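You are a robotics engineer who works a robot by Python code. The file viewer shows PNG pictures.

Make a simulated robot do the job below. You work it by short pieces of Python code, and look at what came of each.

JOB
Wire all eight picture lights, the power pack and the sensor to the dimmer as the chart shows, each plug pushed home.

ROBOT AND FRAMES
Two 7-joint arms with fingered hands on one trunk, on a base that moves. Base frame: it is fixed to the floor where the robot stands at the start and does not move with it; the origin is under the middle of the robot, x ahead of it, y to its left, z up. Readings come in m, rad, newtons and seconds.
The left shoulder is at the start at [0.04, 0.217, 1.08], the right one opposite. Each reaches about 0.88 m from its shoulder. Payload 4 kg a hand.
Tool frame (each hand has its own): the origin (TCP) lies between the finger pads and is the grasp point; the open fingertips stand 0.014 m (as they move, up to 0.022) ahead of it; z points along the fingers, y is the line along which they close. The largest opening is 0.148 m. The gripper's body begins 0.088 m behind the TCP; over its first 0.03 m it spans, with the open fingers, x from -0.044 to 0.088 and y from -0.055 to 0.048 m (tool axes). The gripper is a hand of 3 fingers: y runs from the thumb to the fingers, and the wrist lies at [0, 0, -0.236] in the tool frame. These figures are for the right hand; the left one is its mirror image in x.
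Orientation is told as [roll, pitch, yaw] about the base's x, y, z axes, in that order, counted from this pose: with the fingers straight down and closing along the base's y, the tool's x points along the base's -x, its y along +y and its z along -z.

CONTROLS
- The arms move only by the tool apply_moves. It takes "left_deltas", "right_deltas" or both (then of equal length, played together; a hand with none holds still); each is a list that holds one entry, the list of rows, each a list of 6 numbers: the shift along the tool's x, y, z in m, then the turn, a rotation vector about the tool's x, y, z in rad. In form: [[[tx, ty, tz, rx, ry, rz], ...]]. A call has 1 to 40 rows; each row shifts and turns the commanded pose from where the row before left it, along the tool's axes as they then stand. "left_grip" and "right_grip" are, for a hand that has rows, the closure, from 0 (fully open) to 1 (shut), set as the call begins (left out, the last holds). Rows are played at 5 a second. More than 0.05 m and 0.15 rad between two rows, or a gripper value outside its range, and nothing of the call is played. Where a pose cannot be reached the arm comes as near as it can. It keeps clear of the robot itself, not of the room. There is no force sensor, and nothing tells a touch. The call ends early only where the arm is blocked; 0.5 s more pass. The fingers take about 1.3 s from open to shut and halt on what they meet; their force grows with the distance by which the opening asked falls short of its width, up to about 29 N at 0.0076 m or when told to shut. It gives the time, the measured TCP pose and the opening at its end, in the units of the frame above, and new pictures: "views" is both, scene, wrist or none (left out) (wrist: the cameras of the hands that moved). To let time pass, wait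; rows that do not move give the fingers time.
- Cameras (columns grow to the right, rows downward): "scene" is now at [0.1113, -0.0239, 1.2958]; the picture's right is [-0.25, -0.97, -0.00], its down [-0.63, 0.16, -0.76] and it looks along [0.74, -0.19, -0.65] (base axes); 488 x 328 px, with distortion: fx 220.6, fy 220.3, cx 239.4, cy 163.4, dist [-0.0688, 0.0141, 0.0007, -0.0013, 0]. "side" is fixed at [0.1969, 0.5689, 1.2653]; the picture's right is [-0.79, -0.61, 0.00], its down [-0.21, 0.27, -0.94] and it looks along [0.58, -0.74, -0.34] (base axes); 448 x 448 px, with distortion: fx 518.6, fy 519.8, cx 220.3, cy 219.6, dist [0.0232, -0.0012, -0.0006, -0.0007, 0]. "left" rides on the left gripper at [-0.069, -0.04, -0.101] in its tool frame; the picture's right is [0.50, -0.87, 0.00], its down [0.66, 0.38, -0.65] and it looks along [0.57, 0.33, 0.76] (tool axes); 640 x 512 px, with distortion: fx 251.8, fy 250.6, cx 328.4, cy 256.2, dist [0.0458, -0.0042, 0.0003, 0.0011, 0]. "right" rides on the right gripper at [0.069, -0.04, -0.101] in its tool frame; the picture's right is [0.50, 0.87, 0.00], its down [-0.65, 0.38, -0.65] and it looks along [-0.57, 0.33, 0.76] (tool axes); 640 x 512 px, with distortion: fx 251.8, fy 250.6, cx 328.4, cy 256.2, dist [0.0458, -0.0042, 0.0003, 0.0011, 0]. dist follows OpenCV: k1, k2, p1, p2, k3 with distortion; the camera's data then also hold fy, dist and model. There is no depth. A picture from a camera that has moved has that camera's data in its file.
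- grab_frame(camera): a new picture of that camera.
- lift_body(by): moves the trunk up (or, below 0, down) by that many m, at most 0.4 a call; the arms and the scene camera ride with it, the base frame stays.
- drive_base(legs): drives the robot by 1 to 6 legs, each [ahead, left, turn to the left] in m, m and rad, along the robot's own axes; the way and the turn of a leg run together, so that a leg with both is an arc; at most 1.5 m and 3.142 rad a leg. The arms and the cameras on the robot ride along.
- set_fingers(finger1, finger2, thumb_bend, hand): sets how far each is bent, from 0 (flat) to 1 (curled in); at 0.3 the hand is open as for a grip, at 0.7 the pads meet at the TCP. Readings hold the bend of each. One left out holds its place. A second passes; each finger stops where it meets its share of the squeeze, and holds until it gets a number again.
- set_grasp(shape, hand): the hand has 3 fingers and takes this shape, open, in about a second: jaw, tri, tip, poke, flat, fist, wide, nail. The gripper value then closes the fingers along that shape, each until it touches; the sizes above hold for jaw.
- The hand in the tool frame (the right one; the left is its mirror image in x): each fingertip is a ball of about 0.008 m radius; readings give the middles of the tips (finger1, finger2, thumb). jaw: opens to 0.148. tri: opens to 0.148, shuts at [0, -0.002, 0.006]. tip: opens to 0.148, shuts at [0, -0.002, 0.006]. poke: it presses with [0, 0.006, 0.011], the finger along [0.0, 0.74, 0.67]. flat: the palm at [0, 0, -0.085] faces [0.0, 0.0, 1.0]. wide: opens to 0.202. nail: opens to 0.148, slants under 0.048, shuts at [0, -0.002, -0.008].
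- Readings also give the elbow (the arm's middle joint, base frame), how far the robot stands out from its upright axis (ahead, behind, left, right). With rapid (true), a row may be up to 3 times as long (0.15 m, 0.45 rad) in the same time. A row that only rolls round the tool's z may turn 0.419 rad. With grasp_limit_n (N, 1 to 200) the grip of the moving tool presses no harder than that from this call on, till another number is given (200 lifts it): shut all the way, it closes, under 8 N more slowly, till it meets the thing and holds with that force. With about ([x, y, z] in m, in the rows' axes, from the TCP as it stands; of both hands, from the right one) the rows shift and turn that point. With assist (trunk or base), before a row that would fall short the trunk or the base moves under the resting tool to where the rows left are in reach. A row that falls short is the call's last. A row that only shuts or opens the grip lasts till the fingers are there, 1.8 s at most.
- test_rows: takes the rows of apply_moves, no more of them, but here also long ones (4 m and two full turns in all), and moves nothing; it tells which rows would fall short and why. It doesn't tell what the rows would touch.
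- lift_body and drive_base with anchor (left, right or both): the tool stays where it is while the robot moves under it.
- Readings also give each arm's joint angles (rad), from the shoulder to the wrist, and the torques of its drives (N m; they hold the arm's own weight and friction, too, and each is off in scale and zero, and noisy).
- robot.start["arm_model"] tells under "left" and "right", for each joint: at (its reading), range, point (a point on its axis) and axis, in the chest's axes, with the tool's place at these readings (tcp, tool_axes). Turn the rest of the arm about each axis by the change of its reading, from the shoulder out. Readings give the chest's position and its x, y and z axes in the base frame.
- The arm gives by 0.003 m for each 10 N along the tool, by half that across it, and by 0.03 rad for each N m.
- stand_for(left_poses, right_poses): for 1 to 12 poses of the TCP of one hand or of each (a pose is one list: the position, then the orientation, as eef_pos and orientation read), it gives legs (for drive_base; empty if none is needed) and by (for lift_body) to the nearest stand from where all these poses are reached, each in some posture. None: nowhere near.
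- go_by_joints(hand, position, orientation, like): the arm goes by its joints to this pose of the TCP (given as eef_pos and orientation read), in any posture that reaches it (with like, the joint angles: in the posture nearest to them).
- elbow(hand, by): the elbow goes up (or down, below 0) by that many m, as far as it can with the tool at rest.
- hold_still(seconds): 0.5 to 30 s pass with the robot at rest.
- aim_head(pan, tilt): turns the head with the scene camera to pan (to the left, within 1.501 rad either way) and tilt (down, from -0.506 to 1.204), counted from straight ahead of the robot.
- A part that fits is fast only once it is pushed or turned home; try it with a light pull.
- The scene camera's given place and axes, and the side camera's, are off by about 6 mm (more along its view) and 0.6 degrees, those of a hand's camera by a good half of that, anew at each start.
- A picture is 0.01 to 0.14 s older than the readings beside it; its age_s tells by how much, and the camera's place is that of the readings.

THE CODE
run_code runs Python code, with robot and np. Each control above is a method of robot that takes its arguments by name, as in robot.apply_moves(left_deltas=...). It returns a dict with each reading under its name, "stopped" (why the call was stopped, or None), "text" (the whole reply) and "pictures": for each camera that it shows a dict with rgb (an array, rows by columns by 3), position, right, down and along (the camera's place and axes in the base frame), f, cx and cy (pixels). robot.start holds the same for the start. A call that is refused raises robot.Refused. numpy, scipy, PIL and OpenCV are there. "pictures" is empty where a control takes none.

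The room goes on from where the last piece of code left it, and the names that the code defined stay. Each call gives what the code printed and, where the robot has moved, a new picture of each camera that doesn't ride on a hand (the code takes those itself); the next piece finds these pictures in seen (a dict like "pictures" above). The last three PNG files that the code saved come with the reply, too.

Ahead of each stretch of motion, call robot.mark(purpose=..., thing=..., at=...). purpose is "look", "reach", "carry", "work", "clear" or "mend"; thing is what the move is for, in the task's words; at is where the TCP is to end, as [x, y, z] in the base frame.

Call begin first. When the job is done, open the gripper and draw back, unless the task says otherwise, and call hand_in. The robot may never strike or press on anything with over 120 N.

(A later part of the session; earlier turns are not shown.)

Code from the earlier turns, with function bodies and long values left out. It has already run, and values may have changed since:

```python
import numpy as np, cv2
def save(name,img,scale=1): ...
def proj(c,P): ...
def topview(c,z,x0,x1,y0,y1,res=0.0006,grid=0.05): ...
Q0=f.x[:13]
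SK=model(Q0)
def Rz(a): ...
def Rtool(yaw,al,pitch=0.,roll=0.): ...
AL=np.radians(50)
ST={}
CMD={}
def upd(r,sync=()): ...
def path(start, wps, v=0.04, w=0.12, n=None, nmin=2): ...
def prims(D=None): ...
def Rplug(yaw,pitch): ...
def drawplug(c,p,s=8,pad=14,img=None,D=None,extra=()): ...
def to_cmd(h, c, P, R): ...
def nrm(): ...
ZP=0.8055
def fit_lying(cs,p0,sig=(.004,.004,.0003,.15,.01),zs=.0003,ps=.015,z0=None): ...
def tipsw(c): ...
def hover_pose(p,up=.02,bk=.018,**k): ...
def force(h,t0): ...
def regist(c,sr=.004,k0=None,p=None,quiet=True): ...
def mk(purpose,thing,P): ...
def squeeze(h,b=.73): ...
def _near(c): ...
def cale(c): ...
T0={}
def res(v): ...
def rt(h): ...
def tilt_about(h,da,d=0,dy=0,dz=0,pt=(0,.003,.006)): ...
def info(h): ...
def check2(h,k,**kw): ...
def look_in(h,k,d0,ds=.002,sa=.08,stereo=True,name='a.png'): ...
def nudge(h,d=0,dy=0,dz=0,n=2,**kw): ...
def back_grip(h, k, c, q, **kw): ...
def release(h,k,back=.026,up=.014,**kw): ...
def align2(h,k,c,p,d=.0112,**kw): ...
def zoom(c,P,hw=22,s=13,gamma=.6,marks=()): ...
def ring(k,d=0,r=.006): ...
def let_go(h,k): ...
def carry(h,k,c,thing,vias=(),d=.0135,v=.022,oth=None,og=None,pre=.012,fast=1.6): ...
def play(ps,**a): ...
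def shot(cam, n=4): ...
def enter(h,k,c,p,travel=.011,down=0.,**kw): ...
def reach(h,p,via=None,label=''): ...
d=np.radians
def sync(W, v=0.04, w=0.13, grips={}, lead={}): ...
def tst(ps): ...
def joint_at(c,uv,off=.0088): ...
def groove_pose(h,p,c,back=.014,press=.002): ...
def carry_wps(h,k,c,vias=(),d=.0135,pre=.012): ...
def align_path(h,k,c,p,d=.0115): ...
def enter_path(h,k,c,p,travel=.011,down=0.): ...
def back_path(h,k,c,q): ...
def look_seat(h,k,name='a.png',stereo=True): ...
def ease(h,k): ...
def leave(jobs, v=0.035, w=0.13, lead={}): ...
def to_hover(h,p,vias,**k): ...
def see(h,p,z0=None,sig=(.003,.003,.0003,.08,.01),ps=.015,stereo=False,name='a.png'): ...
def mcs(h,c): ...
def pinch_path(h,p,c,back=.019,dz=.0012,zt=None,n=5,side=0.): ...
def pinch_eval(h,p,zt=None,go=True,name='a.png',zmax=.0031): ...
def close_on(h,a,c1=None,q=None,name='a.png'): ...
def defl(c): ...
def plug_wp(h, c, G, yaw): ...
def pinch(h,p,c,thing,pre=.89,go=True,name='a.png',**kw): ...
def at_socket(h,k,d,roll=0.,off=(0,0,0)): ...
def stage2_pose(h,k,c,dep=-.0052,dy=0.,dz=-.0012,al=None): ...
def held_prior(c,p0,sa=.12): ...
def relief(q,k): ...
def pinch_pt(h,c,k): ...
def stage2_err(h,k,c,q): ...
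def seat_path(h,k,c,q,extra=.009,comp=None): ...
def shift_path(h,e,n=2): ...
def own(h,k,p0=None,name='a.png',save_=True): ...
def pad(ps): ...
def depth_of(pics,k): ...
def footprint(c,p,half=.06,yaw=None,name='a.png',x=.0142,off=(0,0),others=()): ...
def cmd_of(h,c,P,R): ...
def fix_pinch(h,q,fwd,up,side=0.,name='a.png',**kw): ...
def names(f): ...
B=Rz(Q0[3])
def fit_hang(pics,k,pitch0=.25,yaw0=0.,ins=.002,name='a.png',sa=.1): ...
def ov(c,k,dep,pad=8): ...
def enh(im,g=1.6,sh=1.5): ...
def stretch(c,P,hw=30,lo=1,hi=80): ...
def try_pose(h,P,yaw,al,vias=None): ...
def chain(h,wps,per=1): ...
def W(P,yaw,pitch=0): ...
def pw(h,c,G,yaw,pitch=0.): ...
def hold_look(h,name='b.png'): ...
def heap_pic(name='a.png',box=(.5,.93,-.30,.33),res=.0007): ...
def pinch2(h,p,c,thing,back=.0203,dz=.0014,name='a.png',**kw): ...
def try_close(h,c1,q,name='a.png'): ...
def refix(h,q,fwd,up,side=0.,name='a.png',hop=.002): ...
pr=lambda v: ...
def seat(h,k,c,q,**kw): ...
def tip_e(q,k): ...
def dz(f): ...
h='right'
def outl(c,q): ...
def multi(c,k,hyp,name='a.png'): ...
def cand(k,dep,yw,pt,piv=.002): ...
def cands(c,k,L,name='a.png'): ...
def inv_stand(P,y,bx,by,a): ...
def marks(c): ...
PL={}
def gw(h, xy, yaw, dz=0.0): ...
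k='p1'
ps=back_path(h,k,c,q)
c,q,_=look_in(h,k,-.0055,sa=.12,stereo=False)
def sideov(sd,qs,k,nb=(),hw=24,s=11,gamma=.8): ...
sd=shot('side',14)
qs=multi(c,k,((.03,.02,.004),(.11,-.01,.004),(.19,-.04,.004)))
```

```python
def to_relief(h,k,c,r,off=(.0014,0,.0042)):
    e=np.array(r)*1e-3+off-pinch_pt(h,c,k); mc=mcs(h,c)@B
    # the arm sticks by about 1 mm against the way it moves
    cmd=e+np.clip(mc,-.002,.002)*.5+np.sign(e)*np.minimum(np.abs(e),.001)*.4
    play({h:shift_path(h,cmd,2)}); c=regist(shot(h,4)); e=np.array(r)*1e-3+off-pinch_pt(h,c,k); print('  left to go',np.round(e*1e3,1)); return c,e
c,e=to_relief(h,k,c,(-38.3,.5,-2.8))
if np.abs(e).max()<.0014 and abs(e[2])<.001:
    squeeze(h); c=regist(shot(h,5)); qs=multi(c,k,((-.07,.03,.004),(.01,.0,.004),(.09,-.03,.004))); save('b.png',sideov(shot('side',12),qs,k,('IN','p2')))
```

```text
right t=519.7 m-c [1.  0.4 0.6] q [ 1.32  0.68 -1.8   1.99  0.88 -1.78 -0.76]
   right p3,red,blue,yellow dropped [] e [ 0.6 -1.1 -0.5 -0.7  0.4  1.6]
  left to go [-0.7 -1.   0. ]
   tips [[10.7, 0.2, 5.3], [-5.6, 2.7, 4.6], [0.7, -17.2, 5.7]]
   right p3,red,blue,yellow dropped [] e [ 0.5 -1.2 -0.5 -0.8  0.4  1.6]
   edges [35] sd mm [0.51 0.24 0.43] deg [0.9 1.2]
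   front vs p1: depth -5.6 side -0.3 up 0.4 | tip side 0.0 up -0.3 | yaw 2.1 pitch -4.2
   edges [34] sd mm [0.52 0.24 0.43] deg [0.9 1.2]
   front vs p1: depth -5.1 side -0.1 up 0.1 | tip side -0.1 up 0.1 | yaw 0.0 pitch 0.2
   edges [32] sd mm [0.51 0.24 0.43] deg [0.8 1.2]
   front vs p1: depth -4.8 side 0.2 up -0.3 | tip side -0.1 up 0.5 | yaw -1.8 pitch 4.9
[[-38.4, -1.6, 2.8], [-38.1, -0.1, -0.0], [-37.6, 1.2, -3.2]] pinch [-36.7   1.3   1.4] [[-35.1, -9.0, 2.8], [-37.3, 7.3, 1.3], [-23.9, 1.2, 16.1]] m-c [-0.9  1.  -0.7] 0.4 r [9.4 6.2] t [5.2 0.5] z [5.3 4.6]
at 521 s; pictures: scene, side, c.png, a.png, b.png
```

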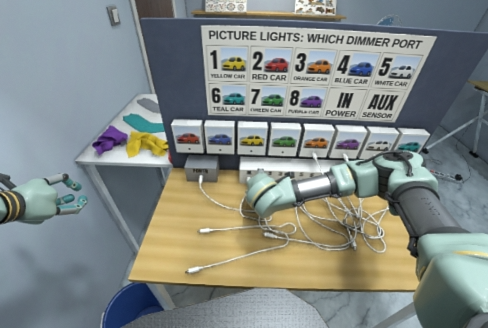

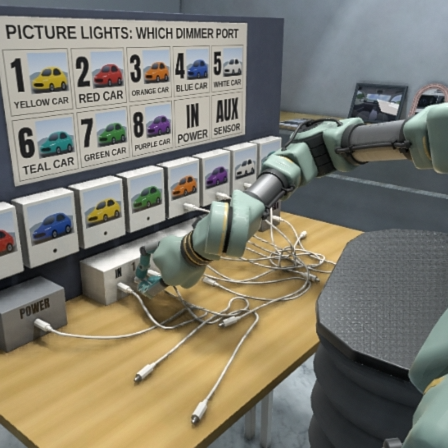

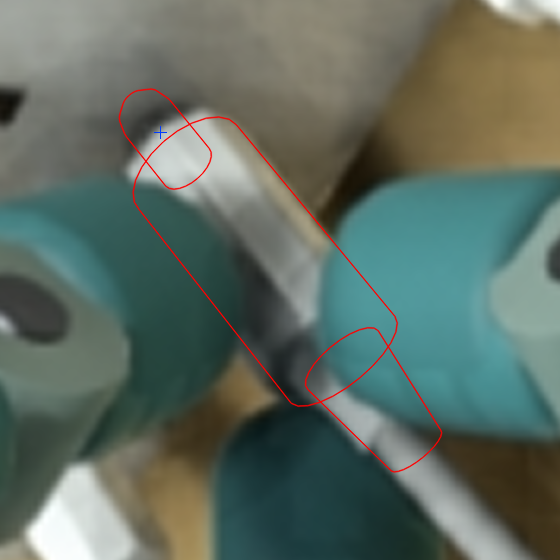

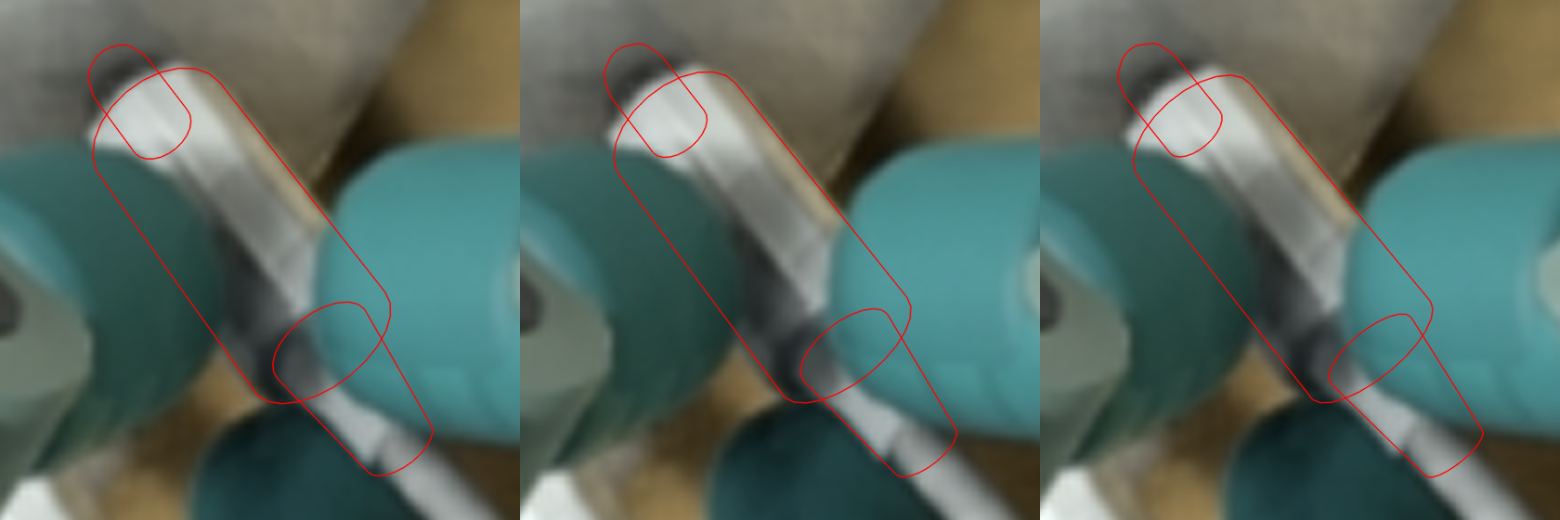

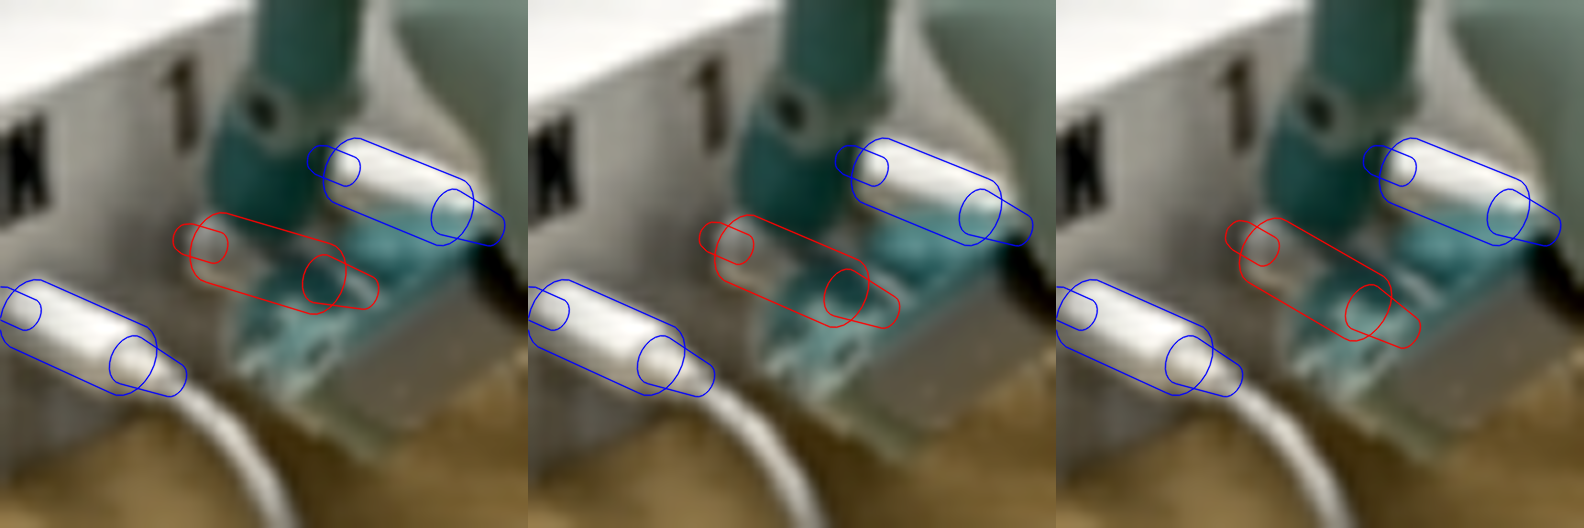

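```python
def push_home(h,k,fwd,dy,dz,dy0=0,dz0=0):
    mk('work',k+' plug: push home',SK[k]-.03*nrm()); Pc,Rc=CMD[h]; T0[h]=np.array(ST[h+'_joint torques'])
    pre=[(Pc+B@np.array([.3,dy0*.6,dz0*.6])*1e-3,Rc)] if abs(dy0)+abs(dz0)>1.5 else []
    play({h:pre+[(Pc+B@np.array([fwd*a,dy0+dy*a,dz0+dz*a])*1e-3,Rc) for a in(.07,.2,.4,.64,.86,1.)]})
    c=regist(shot(h,5)); print('F',force(h,T0[h])); cands(c,k,((-.004,.0,.0),(-.0015,.0,.0),(0,0,0))); return c
c=push_home(h,k,13.5,-1.2,.8,.3,-.8); save('b.png',sideov(shot('side',12),[cand(k,0,0,0)],k,('IN','p2')))
```

```text
right t=522.6 m-c [-6.6 -1.2 -2.6] q [ 1.32  0.68 -1.8   1.95  0.87 -1.73 -0.8 ]
   right p3,red,blue,yellow dropped [] e [-0.2  0.7  0.6 -2.1  0.9  0.7]
F 13.5
[-37.   0.   0.] [-34.5   0.    0. ] [-33.  -0.   0.] pinch [-29.8   0.8  -0.5] [[-30.4, -8.2, 1.0], [-30.7, 8.9, 0.0], [-16.9, 0.8, 13.9]] m-c [-6.7 -0.9 -2.5] 4.7 r [8.9 7.8] t [3.4 1.9] z [3.5 4. ]
at 523 s; pictures: scene, side, a.png, b.png
```

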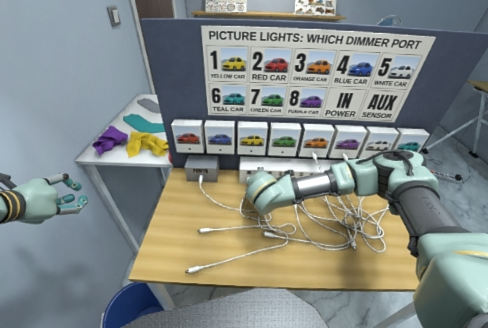

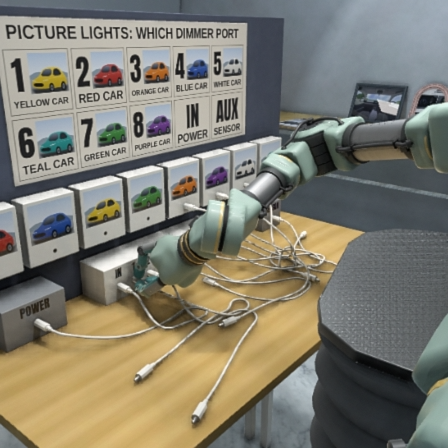

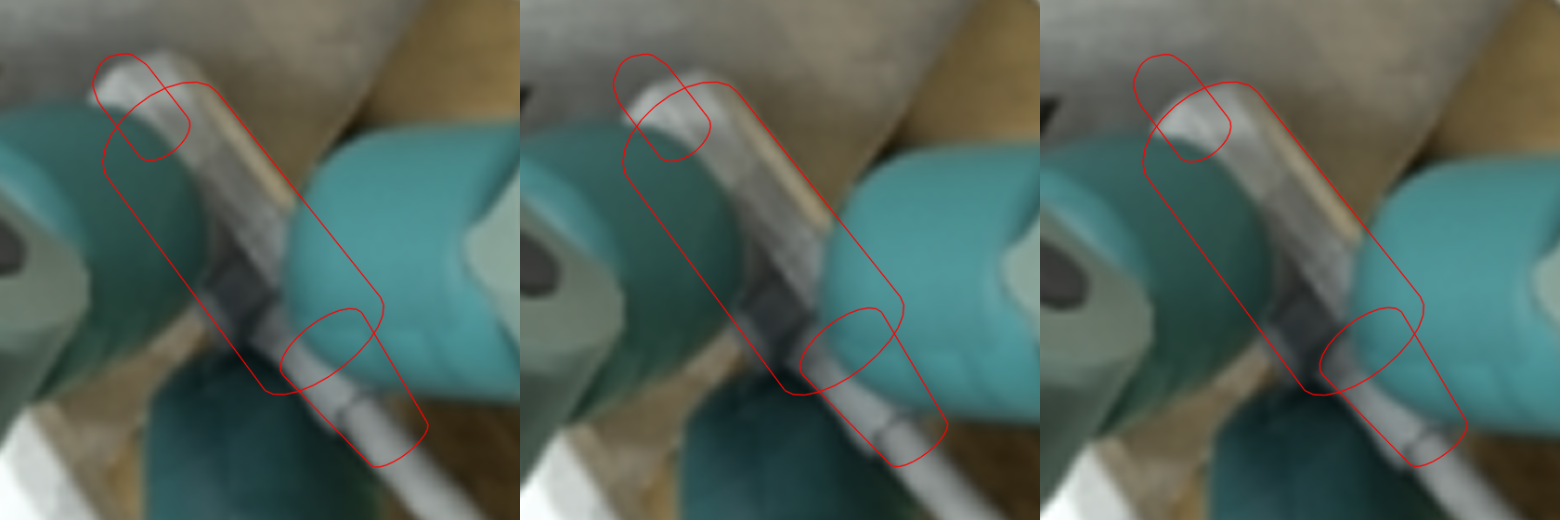

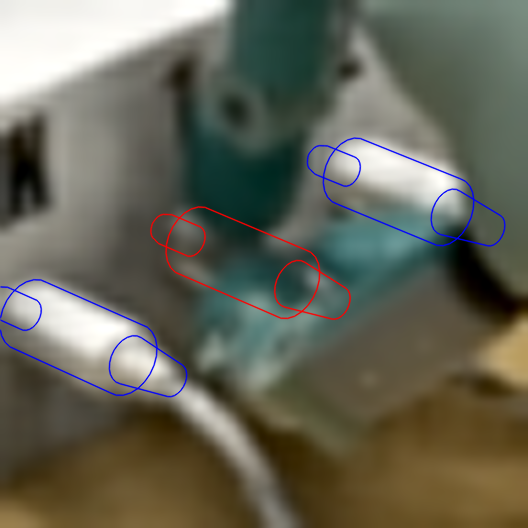

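```python
p=np.array([.787,-.133,ZP,d(-3),0]); Hh=hover_pose(p,up=.042,bk=.035)
wps=[(np.array([.785,-.05,.872]),CMD[h][1]),Hh]
mk('clear','port 1 plug',wps[0][0])
ps=leave({h:(k,wps)},v=.03)
if tst(ps):
    play({h:ps[h][:2]}); mk('reach','cable end for the blue light',Hh[0]); play({h:ps[h][2:]},right_grip=.878)
    c=regist(shot(h,5)); save('a.png',c['rgb'],1.8); save('b.png',np.hstack([topview(cale(x),ZP,.66,.87,-.22,-.03,res=.0003,grid=.02) for x in(c,shot('side',10))]))
```

```text
10 rows: every row is in reach
right fingertips at the last pose, as now bent (base frame): [[0.735, -0.14, 0.852], [0.736, -0.123, 0.853], [0.749, -0.132, 0.866]]
  right t=523.5 m-c [ 1.6 -0.8 -0.5] q [ 1.32  0.68 -1.8   1.98  0.87 -1.76 -0.78]
  right t=525.7 m-c [ 0.7 -2.6  0.1] q [ 1.29  1.03 -1.85  2.44  0.85 -1.94 -0.63]
   right p3,red,blue,yellow,green dropped [] e [ 1.2  0.2 -0.7 -0.7  1.  -0.1]
at 526 s; pictures: scene, side, a.png, b.png
```

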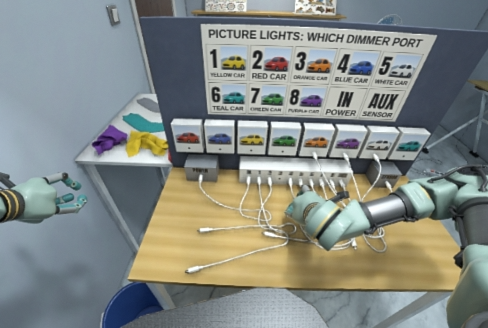

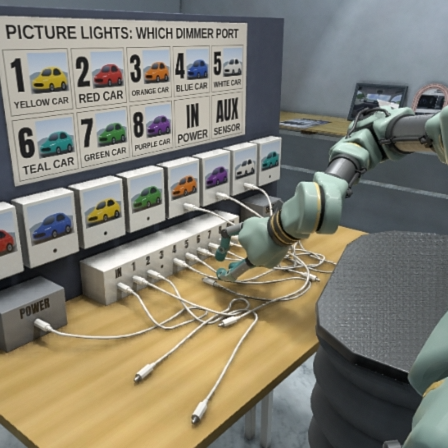

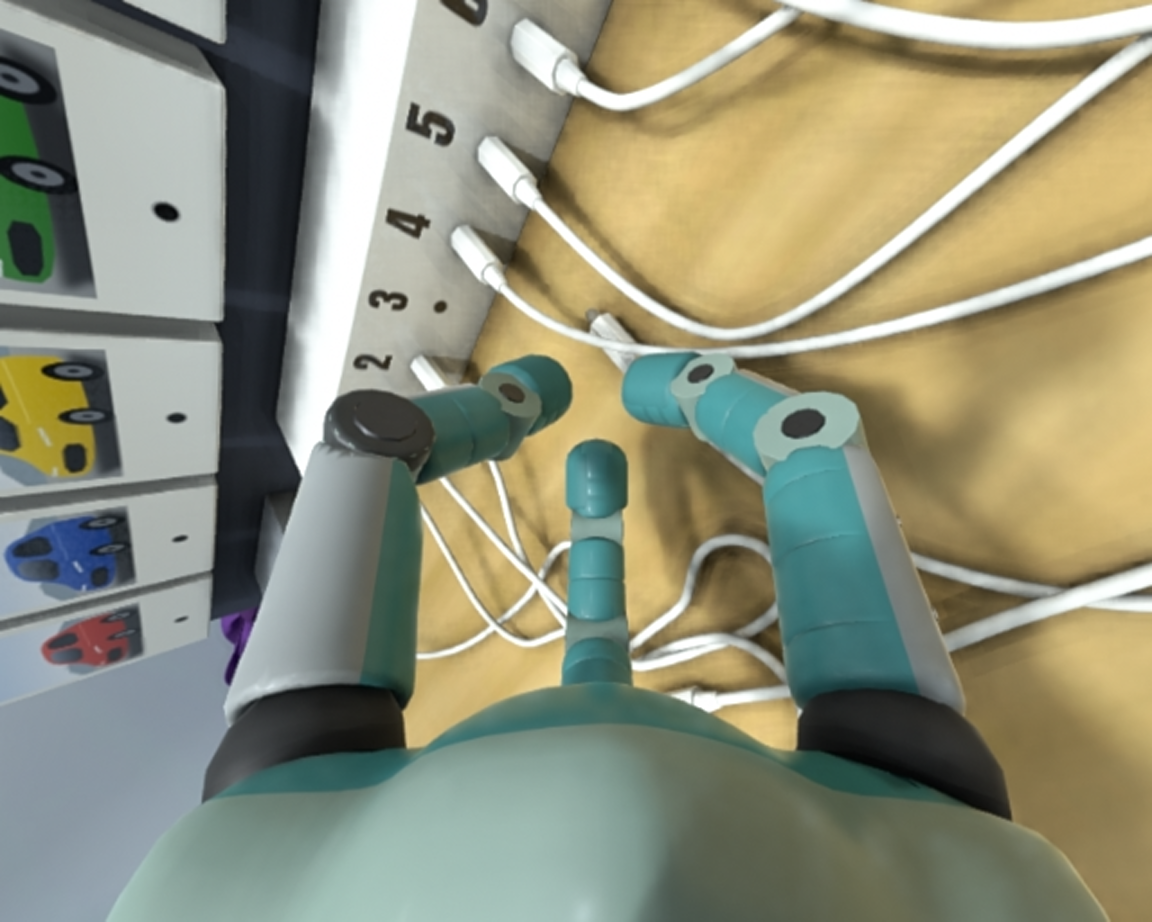

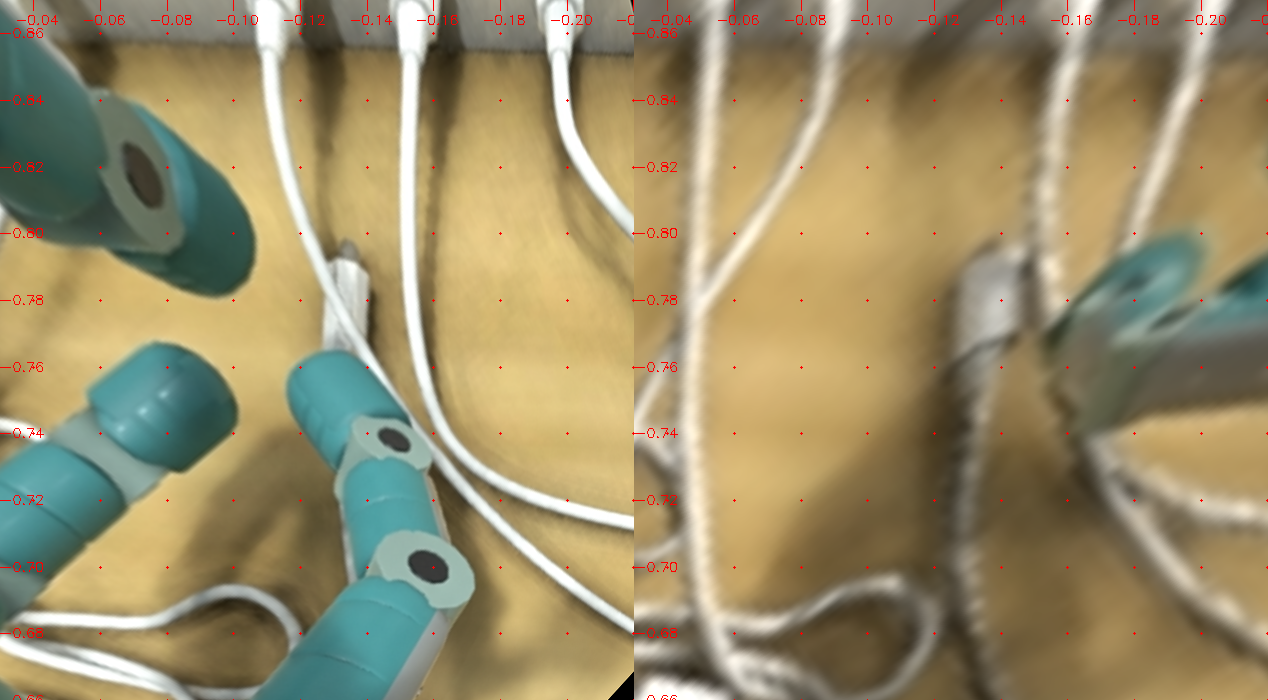

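```python
PL['C2b'],cs=fit_lying([c,shot('side',8)],np.array([.790,-.134,ZP,d(-3),0])); p=PL['C2b']
G=p[:3]-.051*Rz(p[3])[:,0]; print(np.round(G,4))
upd(robot.set_fingers(finger1=.725,finger2=.725,thumb_bend=.63,hand=h)); T=np.array(ST['right_fingertips'])[:2].mean(0); print(rt(h),T)
def tipcmd(h,c,xyz,yaw,T):
    R=Rtool(d(yaw),AL); return to_cmd(h,c,np.array(xyz)-R@T,R)
mc=mcs(h,c); print(np.round(mc*1e3,1))
E=tipcmd(h,c,(G[0]-.002,G[1]+.0005,.8085),-3,T); E=(E[0]+mc*[.5,.5,1],E[1])
play({h:path(CMD[h],[(E[0]+[-.004,.001,.014],E[1]),E],n=5)}); c=regist(shot(h,4)); print(np.round(tipsw(c),4),np.round(mcs(h,c)*1e3,1))
save('a.png',np.hstack([zoom(c,G,60,5,gamma=.9),cv2.resize(zoom(shot('side',8),G,25,12,gamma=.9),(600,600))]))
```

```text
edges [79, 50] sd mm [0.27 0.13 0.24] deg [0.5 0.7]
front [ 0.7878 -0.1343  0.8055] yaw -3.0 pitch 0.3
[ 0.7369 -0.1317  0.8055]
r [5.7 6.9] t [ 2.5 -0. ] z [4.3 5.5] [0.0001 0.0021 0.0049]
[ 0.2 -1.  -0.1]
  right t=528.2 m-c [ 0.2 -0.7  0.1] q [ 1.21  0.98 -1.91  2.34  0.73 -1.9  -0.6 ]
   right p3,red,blue,yellow dropped [] e [ 0.5  0.1 -0.8 -0.8 -0.1  1. ]
[[ 0.735  -0.1354  0.8103]
 [ 0.7354 -0.1222  0.808 ]
 [ 0.7507 -0.1305  0.8262]] [-0.2  0.8 -0.6]
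at 528 s; pictures: scene, side, a.png
```

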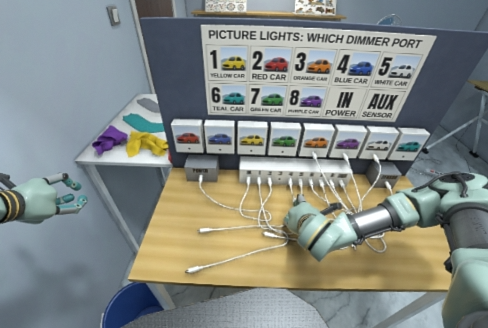

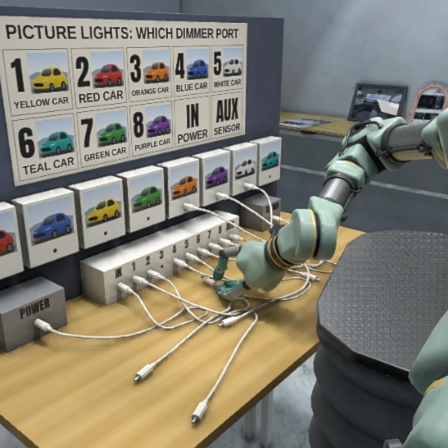

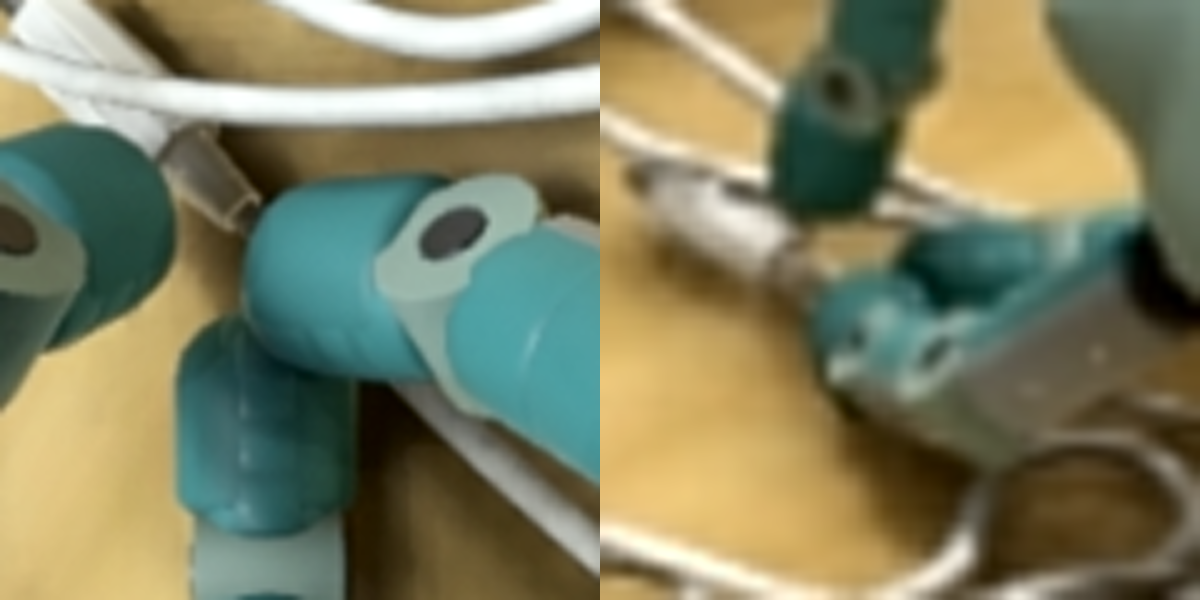

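```python
Pc,Rc=CMD[h]; mk('carry','cable end for the blue light: draw it out',Pc+[-.046,.014,0])
play({h:path(CMD[h],[(Pc+[-.02,.002,-.0006],Rc),(Pc+[-.046,.013,-.0006],Rc)],n=6)})
c=regist(shot(h,4)); print(np.round(tipsw(c),4)); p2_=p.copy(); p2_[:2]+=[-.045,.008]; p2_[3]=d(-8)
PL['C2b'],cs=fit_lying([c],p2_,sig=(.005,.005,.0003,.15,.02),ps=.05)
save('a.png',np.hstack([drawplug(cs[0],PL['C2b'],pad=24),cv2.resize(c['rgb'],(700,560))])); footprint(c,PL['C2b'],name='b.png') is None
```

```text
right t=529.9 m-c [ 1.2 -1.   0.4] q [ 1.11  0.93 -1.88  2.46  0.81 -2.17 -0.43]
   right p3,red,blue dropped [] e [-0.7 -0.8  0.   1.6  0.1  0.9]
[[ 0.6914 -0.1244  0.8092]
 [ 0.6916 -0.1109  0.8079]
 [ 0.7064 -0.1178  0.8253]]
   edges [107] sd mm [0.42 0.2  0.32] deg [0.6 0.9]
front [ 0.7464 -0.1204  0.8079] yaw -2.0 pitch 9.4
at 530 s; pictures: scene, side, a.png, b.png
```

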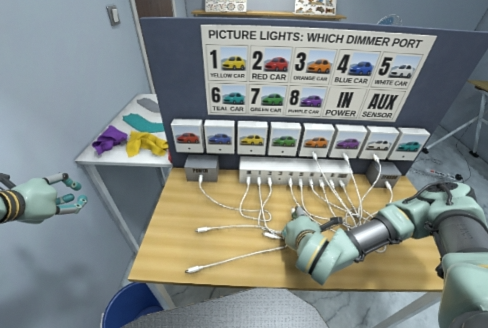

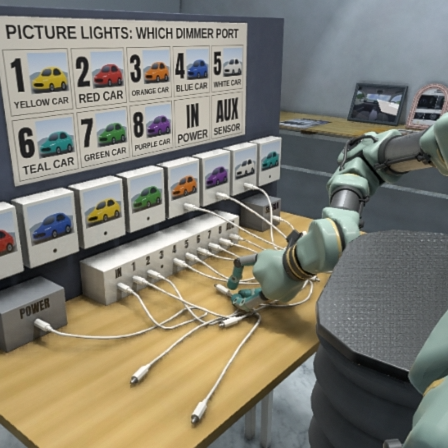

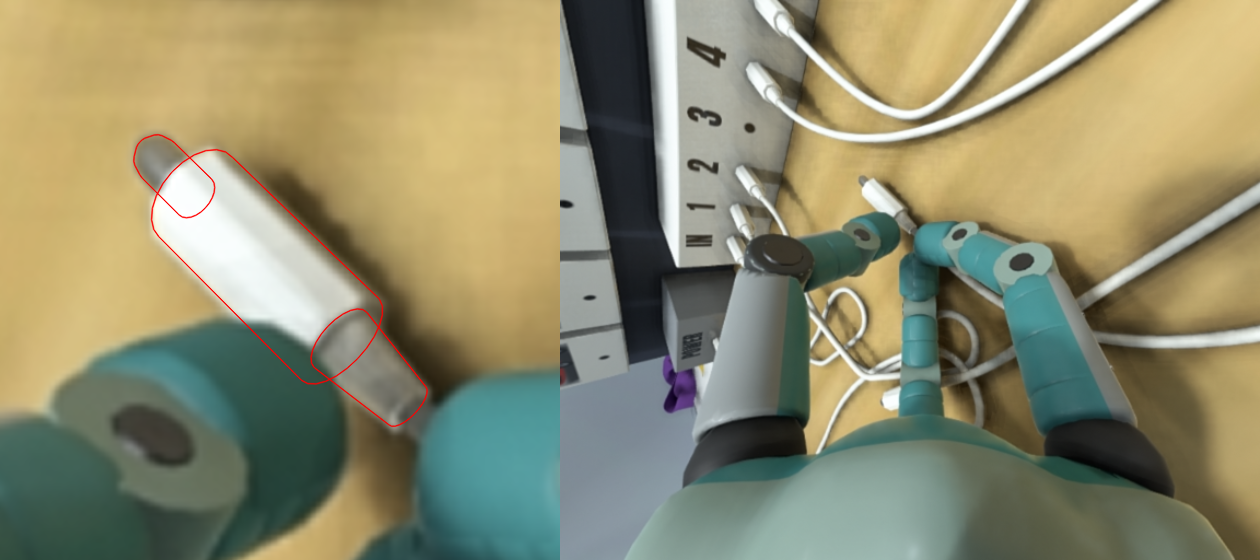

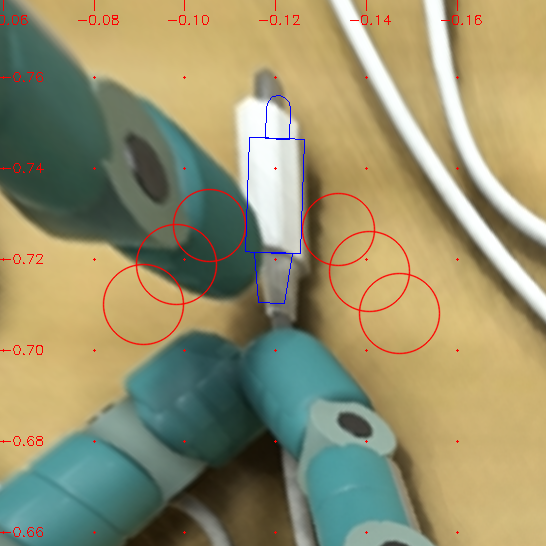

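```python
p=PL['C2b'].copy(); p[2]=ZP; p[4]=0; Hh=hover_pose(p,up=.018,bk=.014); Pc,Rc=CMD[h]
mk('reach','cable end for the blue light',Hh[0])
play({h:path(CMD[h],[(Pc+[.002,0,.012],Rc),Hh],n=4)},right_grip=.884); c,PL['C2b']=see(h,p,sig=(.004,.004,.0003,.12,.01))
c,q,ok=pinch2(h,PL['C2b'],c,'cable end for the blue light',back=.0195,dz=.0008,name='b.png'); print(ok)
```

```text
right t=531.3 m-c [ 0.7 -0.2  0.4] q [ 1.19  0.98 -1.86  2.44  0.79 -2.01 -0.56]
   right p3,red,blue,yellow,green dropped [] e [-0.5 -0.1 -0.6 -0.6 -1.   0.5]
   edges [103] sd mm [0.29 0.19 0.33] deg [0.4 0.7]
front [ 0.7458 -0.1187  0.8055] yaw -2.6 pitch -0.1
  settled m-c [ 0.3 -0.  -0.9]
  right t=532.9 m-c [0.5 0.4 2.2] q [ 1.2   0.95 -1.89  2.36  0.77 -1.97 -0.56]
   right p3,red,blue dropped [] e [ 0.7 -0.6 -0.2  0.6 -0.2  2. ]
   edges [100] sd mm [0.24 0.18 0.28] deg [0.4 0.6]
front [ 0.7467 -0.1172  0.8056] yaw -1.0 pitch -0.0
  settled m-c [-0.6  1.7  1.7]
  right before squeeze: behind 20.9 side -0.4 tips above axis 1.0 defl 1.6 yaw err -1.5
  NOT squeezed
   tips [[12.2, 3.1, 6.7], [-10.5, 3.0, 5.1], [-0.2, -16.0, 5.4]]
   right p3,red,blue dropped [] e [ 1.9 -0.  -0.7 -2.7 -1.2 -0.2]
   edges [86] sd mm [0.37 0.27 0.47] deg [0.5 0.9]
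front [ 0.7496 -0.1179  0.8054] yaw -1.6 pitch -0.4 | ahead 21.2 side -0.2 up -3.2 | alpha 50.5 yaw-in-hand -0.9
  after squeeze: defl 3.9
   r [12.1 10.6] t [3.4 2.7] z [6.7 5.1]
True
at 534 s; pictures: scene, side, a.png, b.png
```

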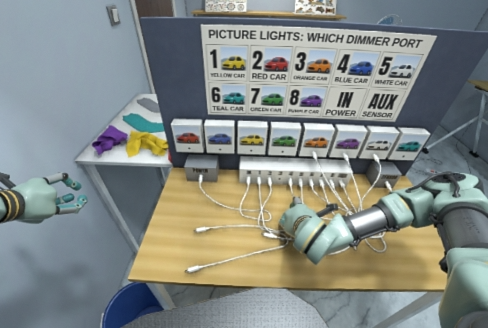

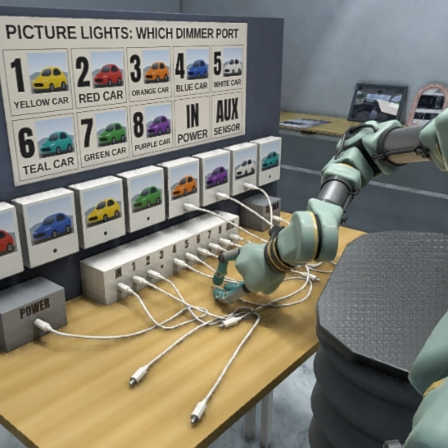

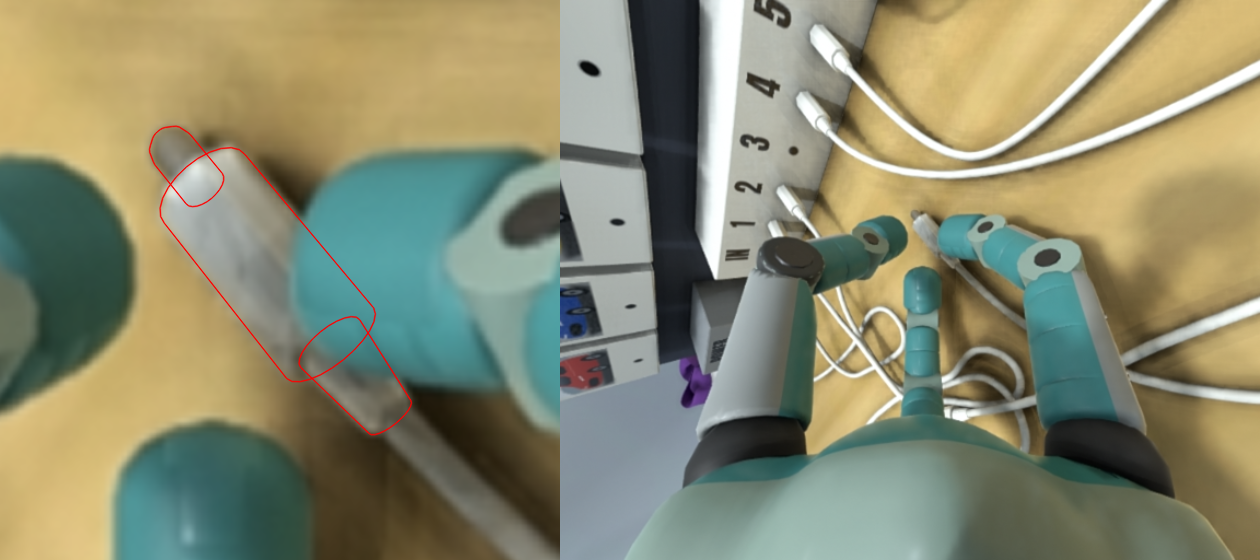

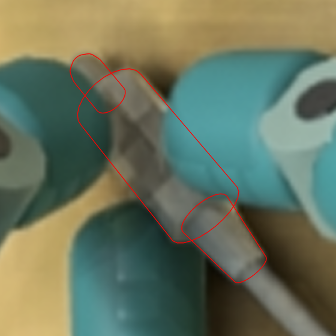

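```python
k='blue'
v1=[pw(h,c,(.735,-.113,.832),5),pw(h,c,(.75,-.07,.870),30),pw(h,c,(.772,.04,.90),50)]
v2=[pw(h,c,(.80,.15,.918),55),pw(h,c,(.812,.20,.925),46),pw(h,c,(.835,.15,.924),18)]
chain(h,v1+carry_wps(h,k,c,vias=v2)); mk('carry','cable end for the blue light',SK[k]-.035*nrm())
ps={h:path(CMD[h],v1,.022,.11)}
if tst(ps):
    play(ps); c,q=hold_look(h); sc,sd=heap_pic(box=(.52,.88,-.36,.22),res=.00065)
```

```text
8 every row is in reach
12 rows: every row is in reach
right fingertips at the last pose, as now bent (base frame): [[0.781, 0.031, 0.902], [0.763, 0.045, 0.903], [0.78, 0.047, 0.917]]
  right t=536.8 m-c [ 2.2 -1.9  0.3] q [ 1.66  0.92 -2.01  2.15  0.75 -0.77 -1.74]
   right red dropped [] e [-0.2  0.3  0.1 -0.5 -0.2 -0.5]
   edges [90] sd mm [0.09 0.46 0.47] deg [0.6 1. ]
front [0.7854 0.0549 0.8971] yaw 49.4 pitch 1.0 | ahead 21.3 side 0.3 up -4.3 | alpha 49.3 yaw-in-hand -0.6
  defl 2.8 r [12.  12.1] t [1.3 2.4] z [6.8 6.4] tau [14.3 -1.5  6.7  0.2 -0.3  0.2 -0.1]
at 537 s; pictures: scene, side, b.png, a.png
```

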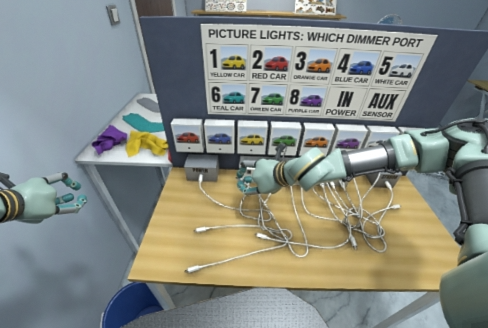

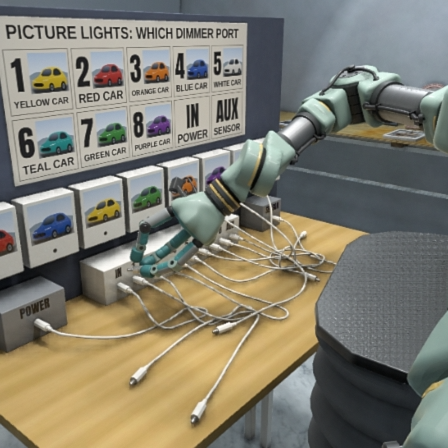

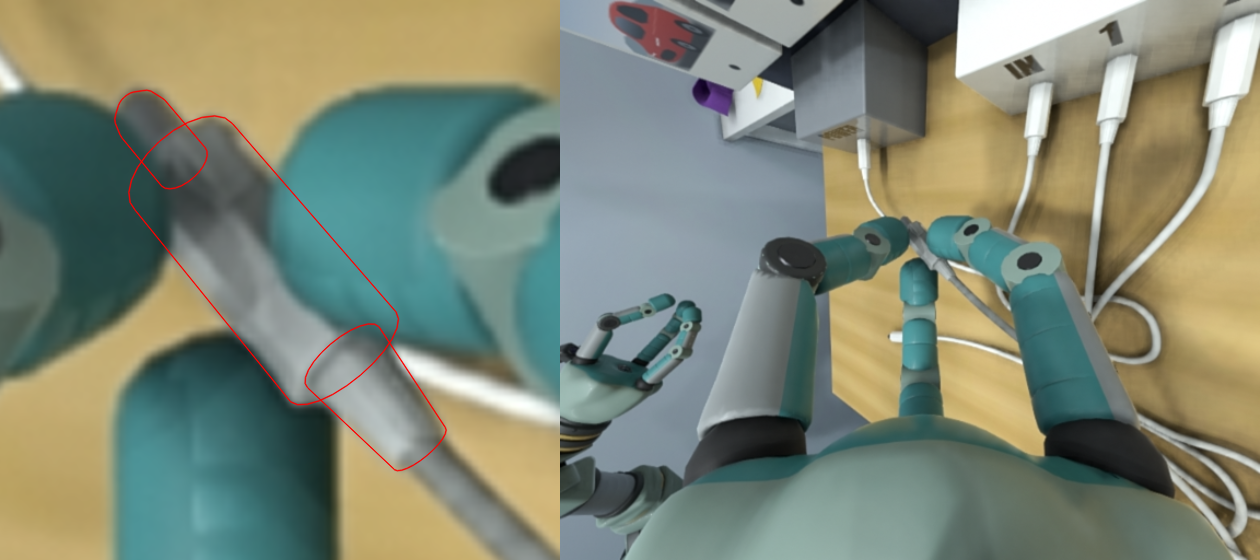

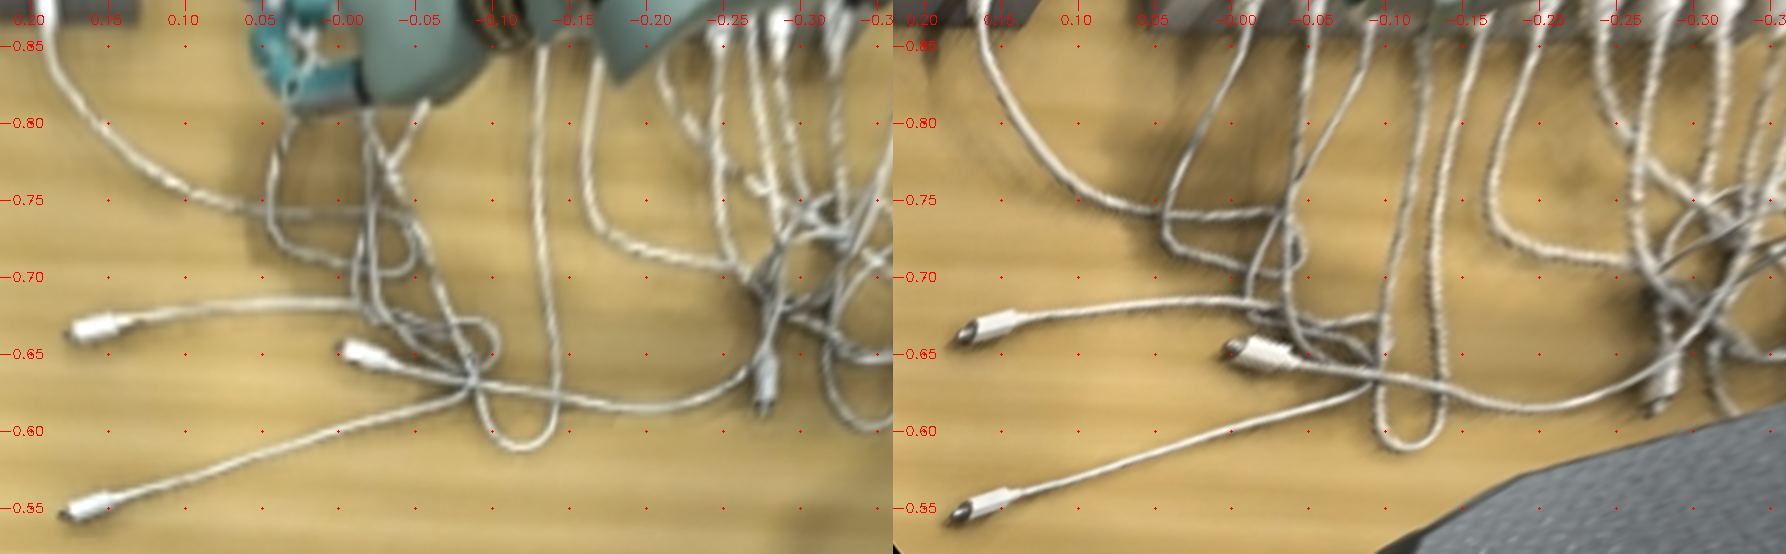

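```python
v2=[pw(h,c,(.815,.11,.918),48),pw(h,c,(.852,.158,.932),32),pw(h,c,(.853,.135,.927),10)]
wps=carry_wps(h,k,c,vias=v2,pre=.010); ps={h:path(CMD[h],wps,.022,.11)}
if tst(ps):
    play(ps); c,q=own(h,k); print(rt(h)); sc,sd=heap_pic(name='b.png',box=(.52,.88,-.36,.22),res=.00065)
```

```text
14 rows: every row is in reach
right fingertips at the last pose, as now bent (base frame): [[0.87, 0.108, 0.922], [0.871, 0.13, 0.923], [0.883, 0.118, 0.939]]
  right t=540.4 m-c [ 1.2 -0.4  1.3] q [ 1.68  0.28 -1.94  1.66  1.26 -1.68 -0.75]
   right red,blue dropped [] e [-1.1 -0.1  0.1  0.2 -0.1 -1. ]
   edges [64] sd mm [0.43 0.38 0.72] deg [0.8 1.6]
   ahead 21.4 side 0.4 up -5.2 | alpha 48.6 yaw-in-hand -3.7 defl 0.9
   front vs blue: depth -12.4 side 2.9 up -4.1 | tip side 3.4 up -3.8 | yaw 3.1 pitch 1.7
r [12.  11.9] t [1.3 1.7] z [6.8 6.9]
at 543 s; pictures: scene, side, a.png, b.png
```

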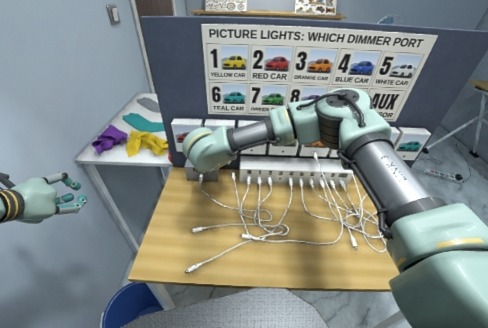

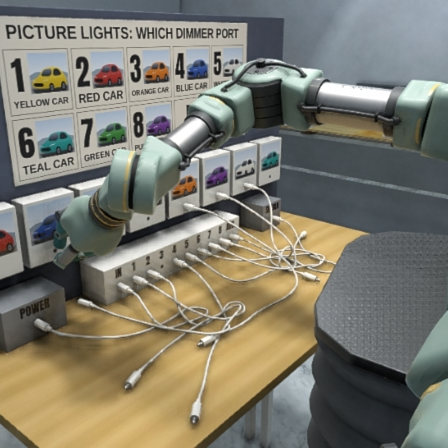

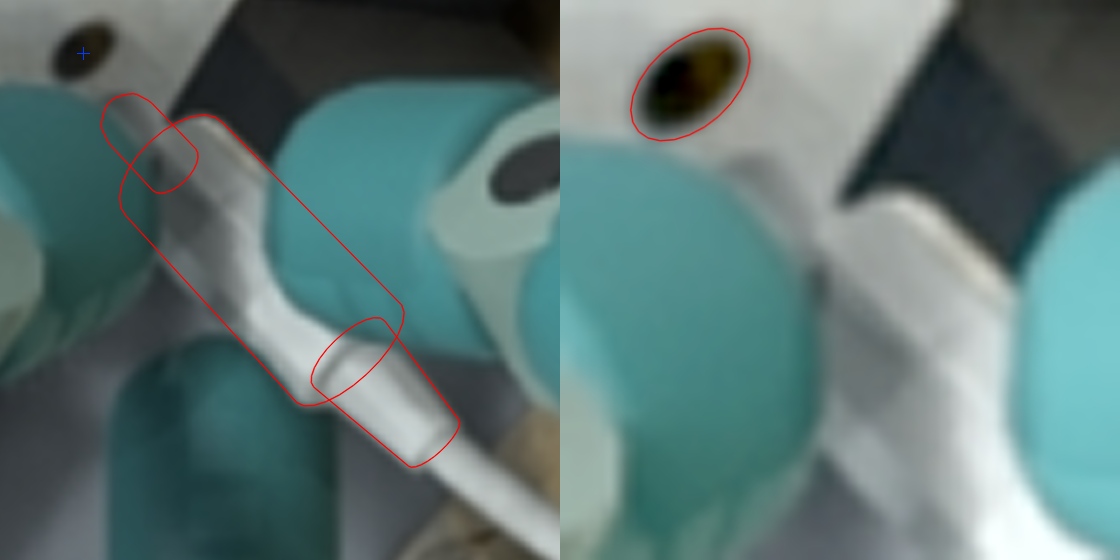

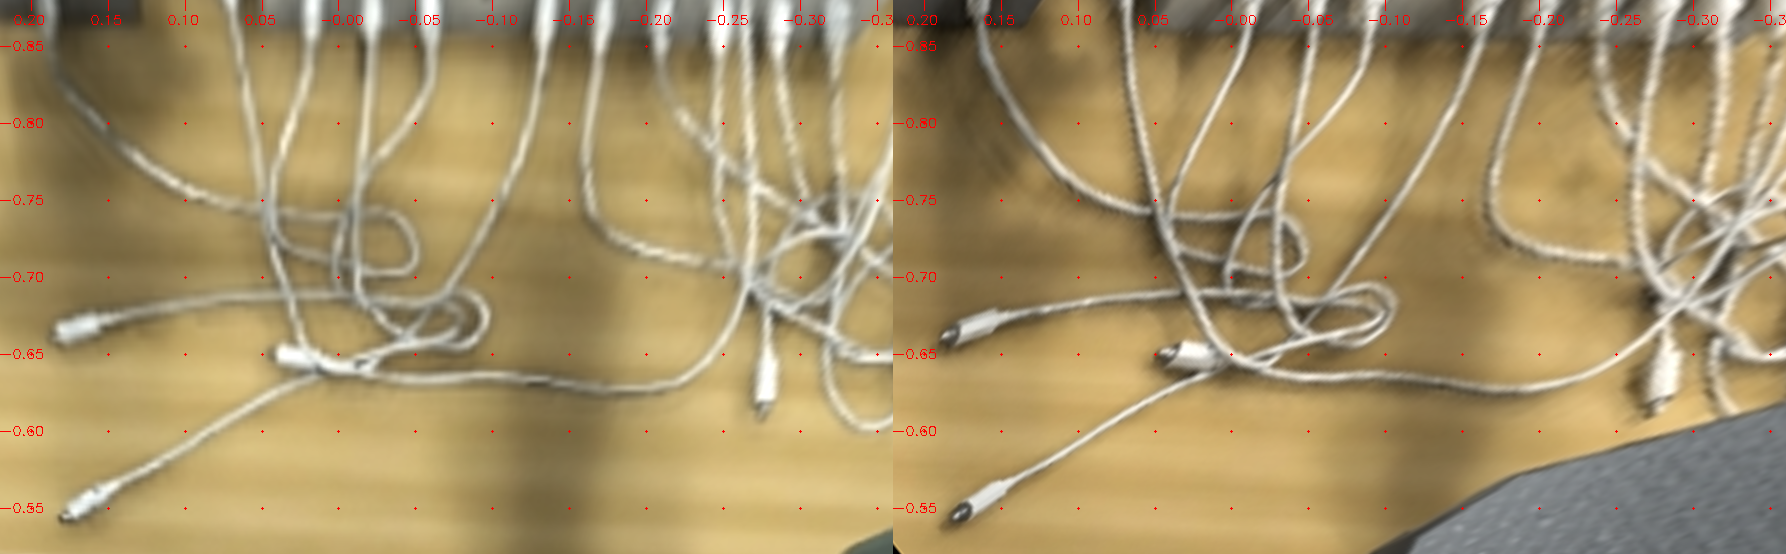

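```python
sd=shot('side',16); sc=shot('scene',16); c=regist(shot(h,5))
save('a.png',np.hstack([zoom(sd,[.665,-.02,.803],42,9,gamma=1.2),zoom(sc,[.665,-.02,.803],27,14,gamma=1.2)]))
save('b.png',np.hstack([zoom(sd,[.86,.07,.81],30,10,gamma=.9),zoom(sc,[.86,.07,.81],20,15,gamma=.9)])); save('c.png',c['rgb'],1.6)
```

```text
right red,blue dropped [] e [-1.2 -0.   0.6  0.5 -0.1 -0.6]
at 543 s; pictures: a.png, b.png, c.png
```

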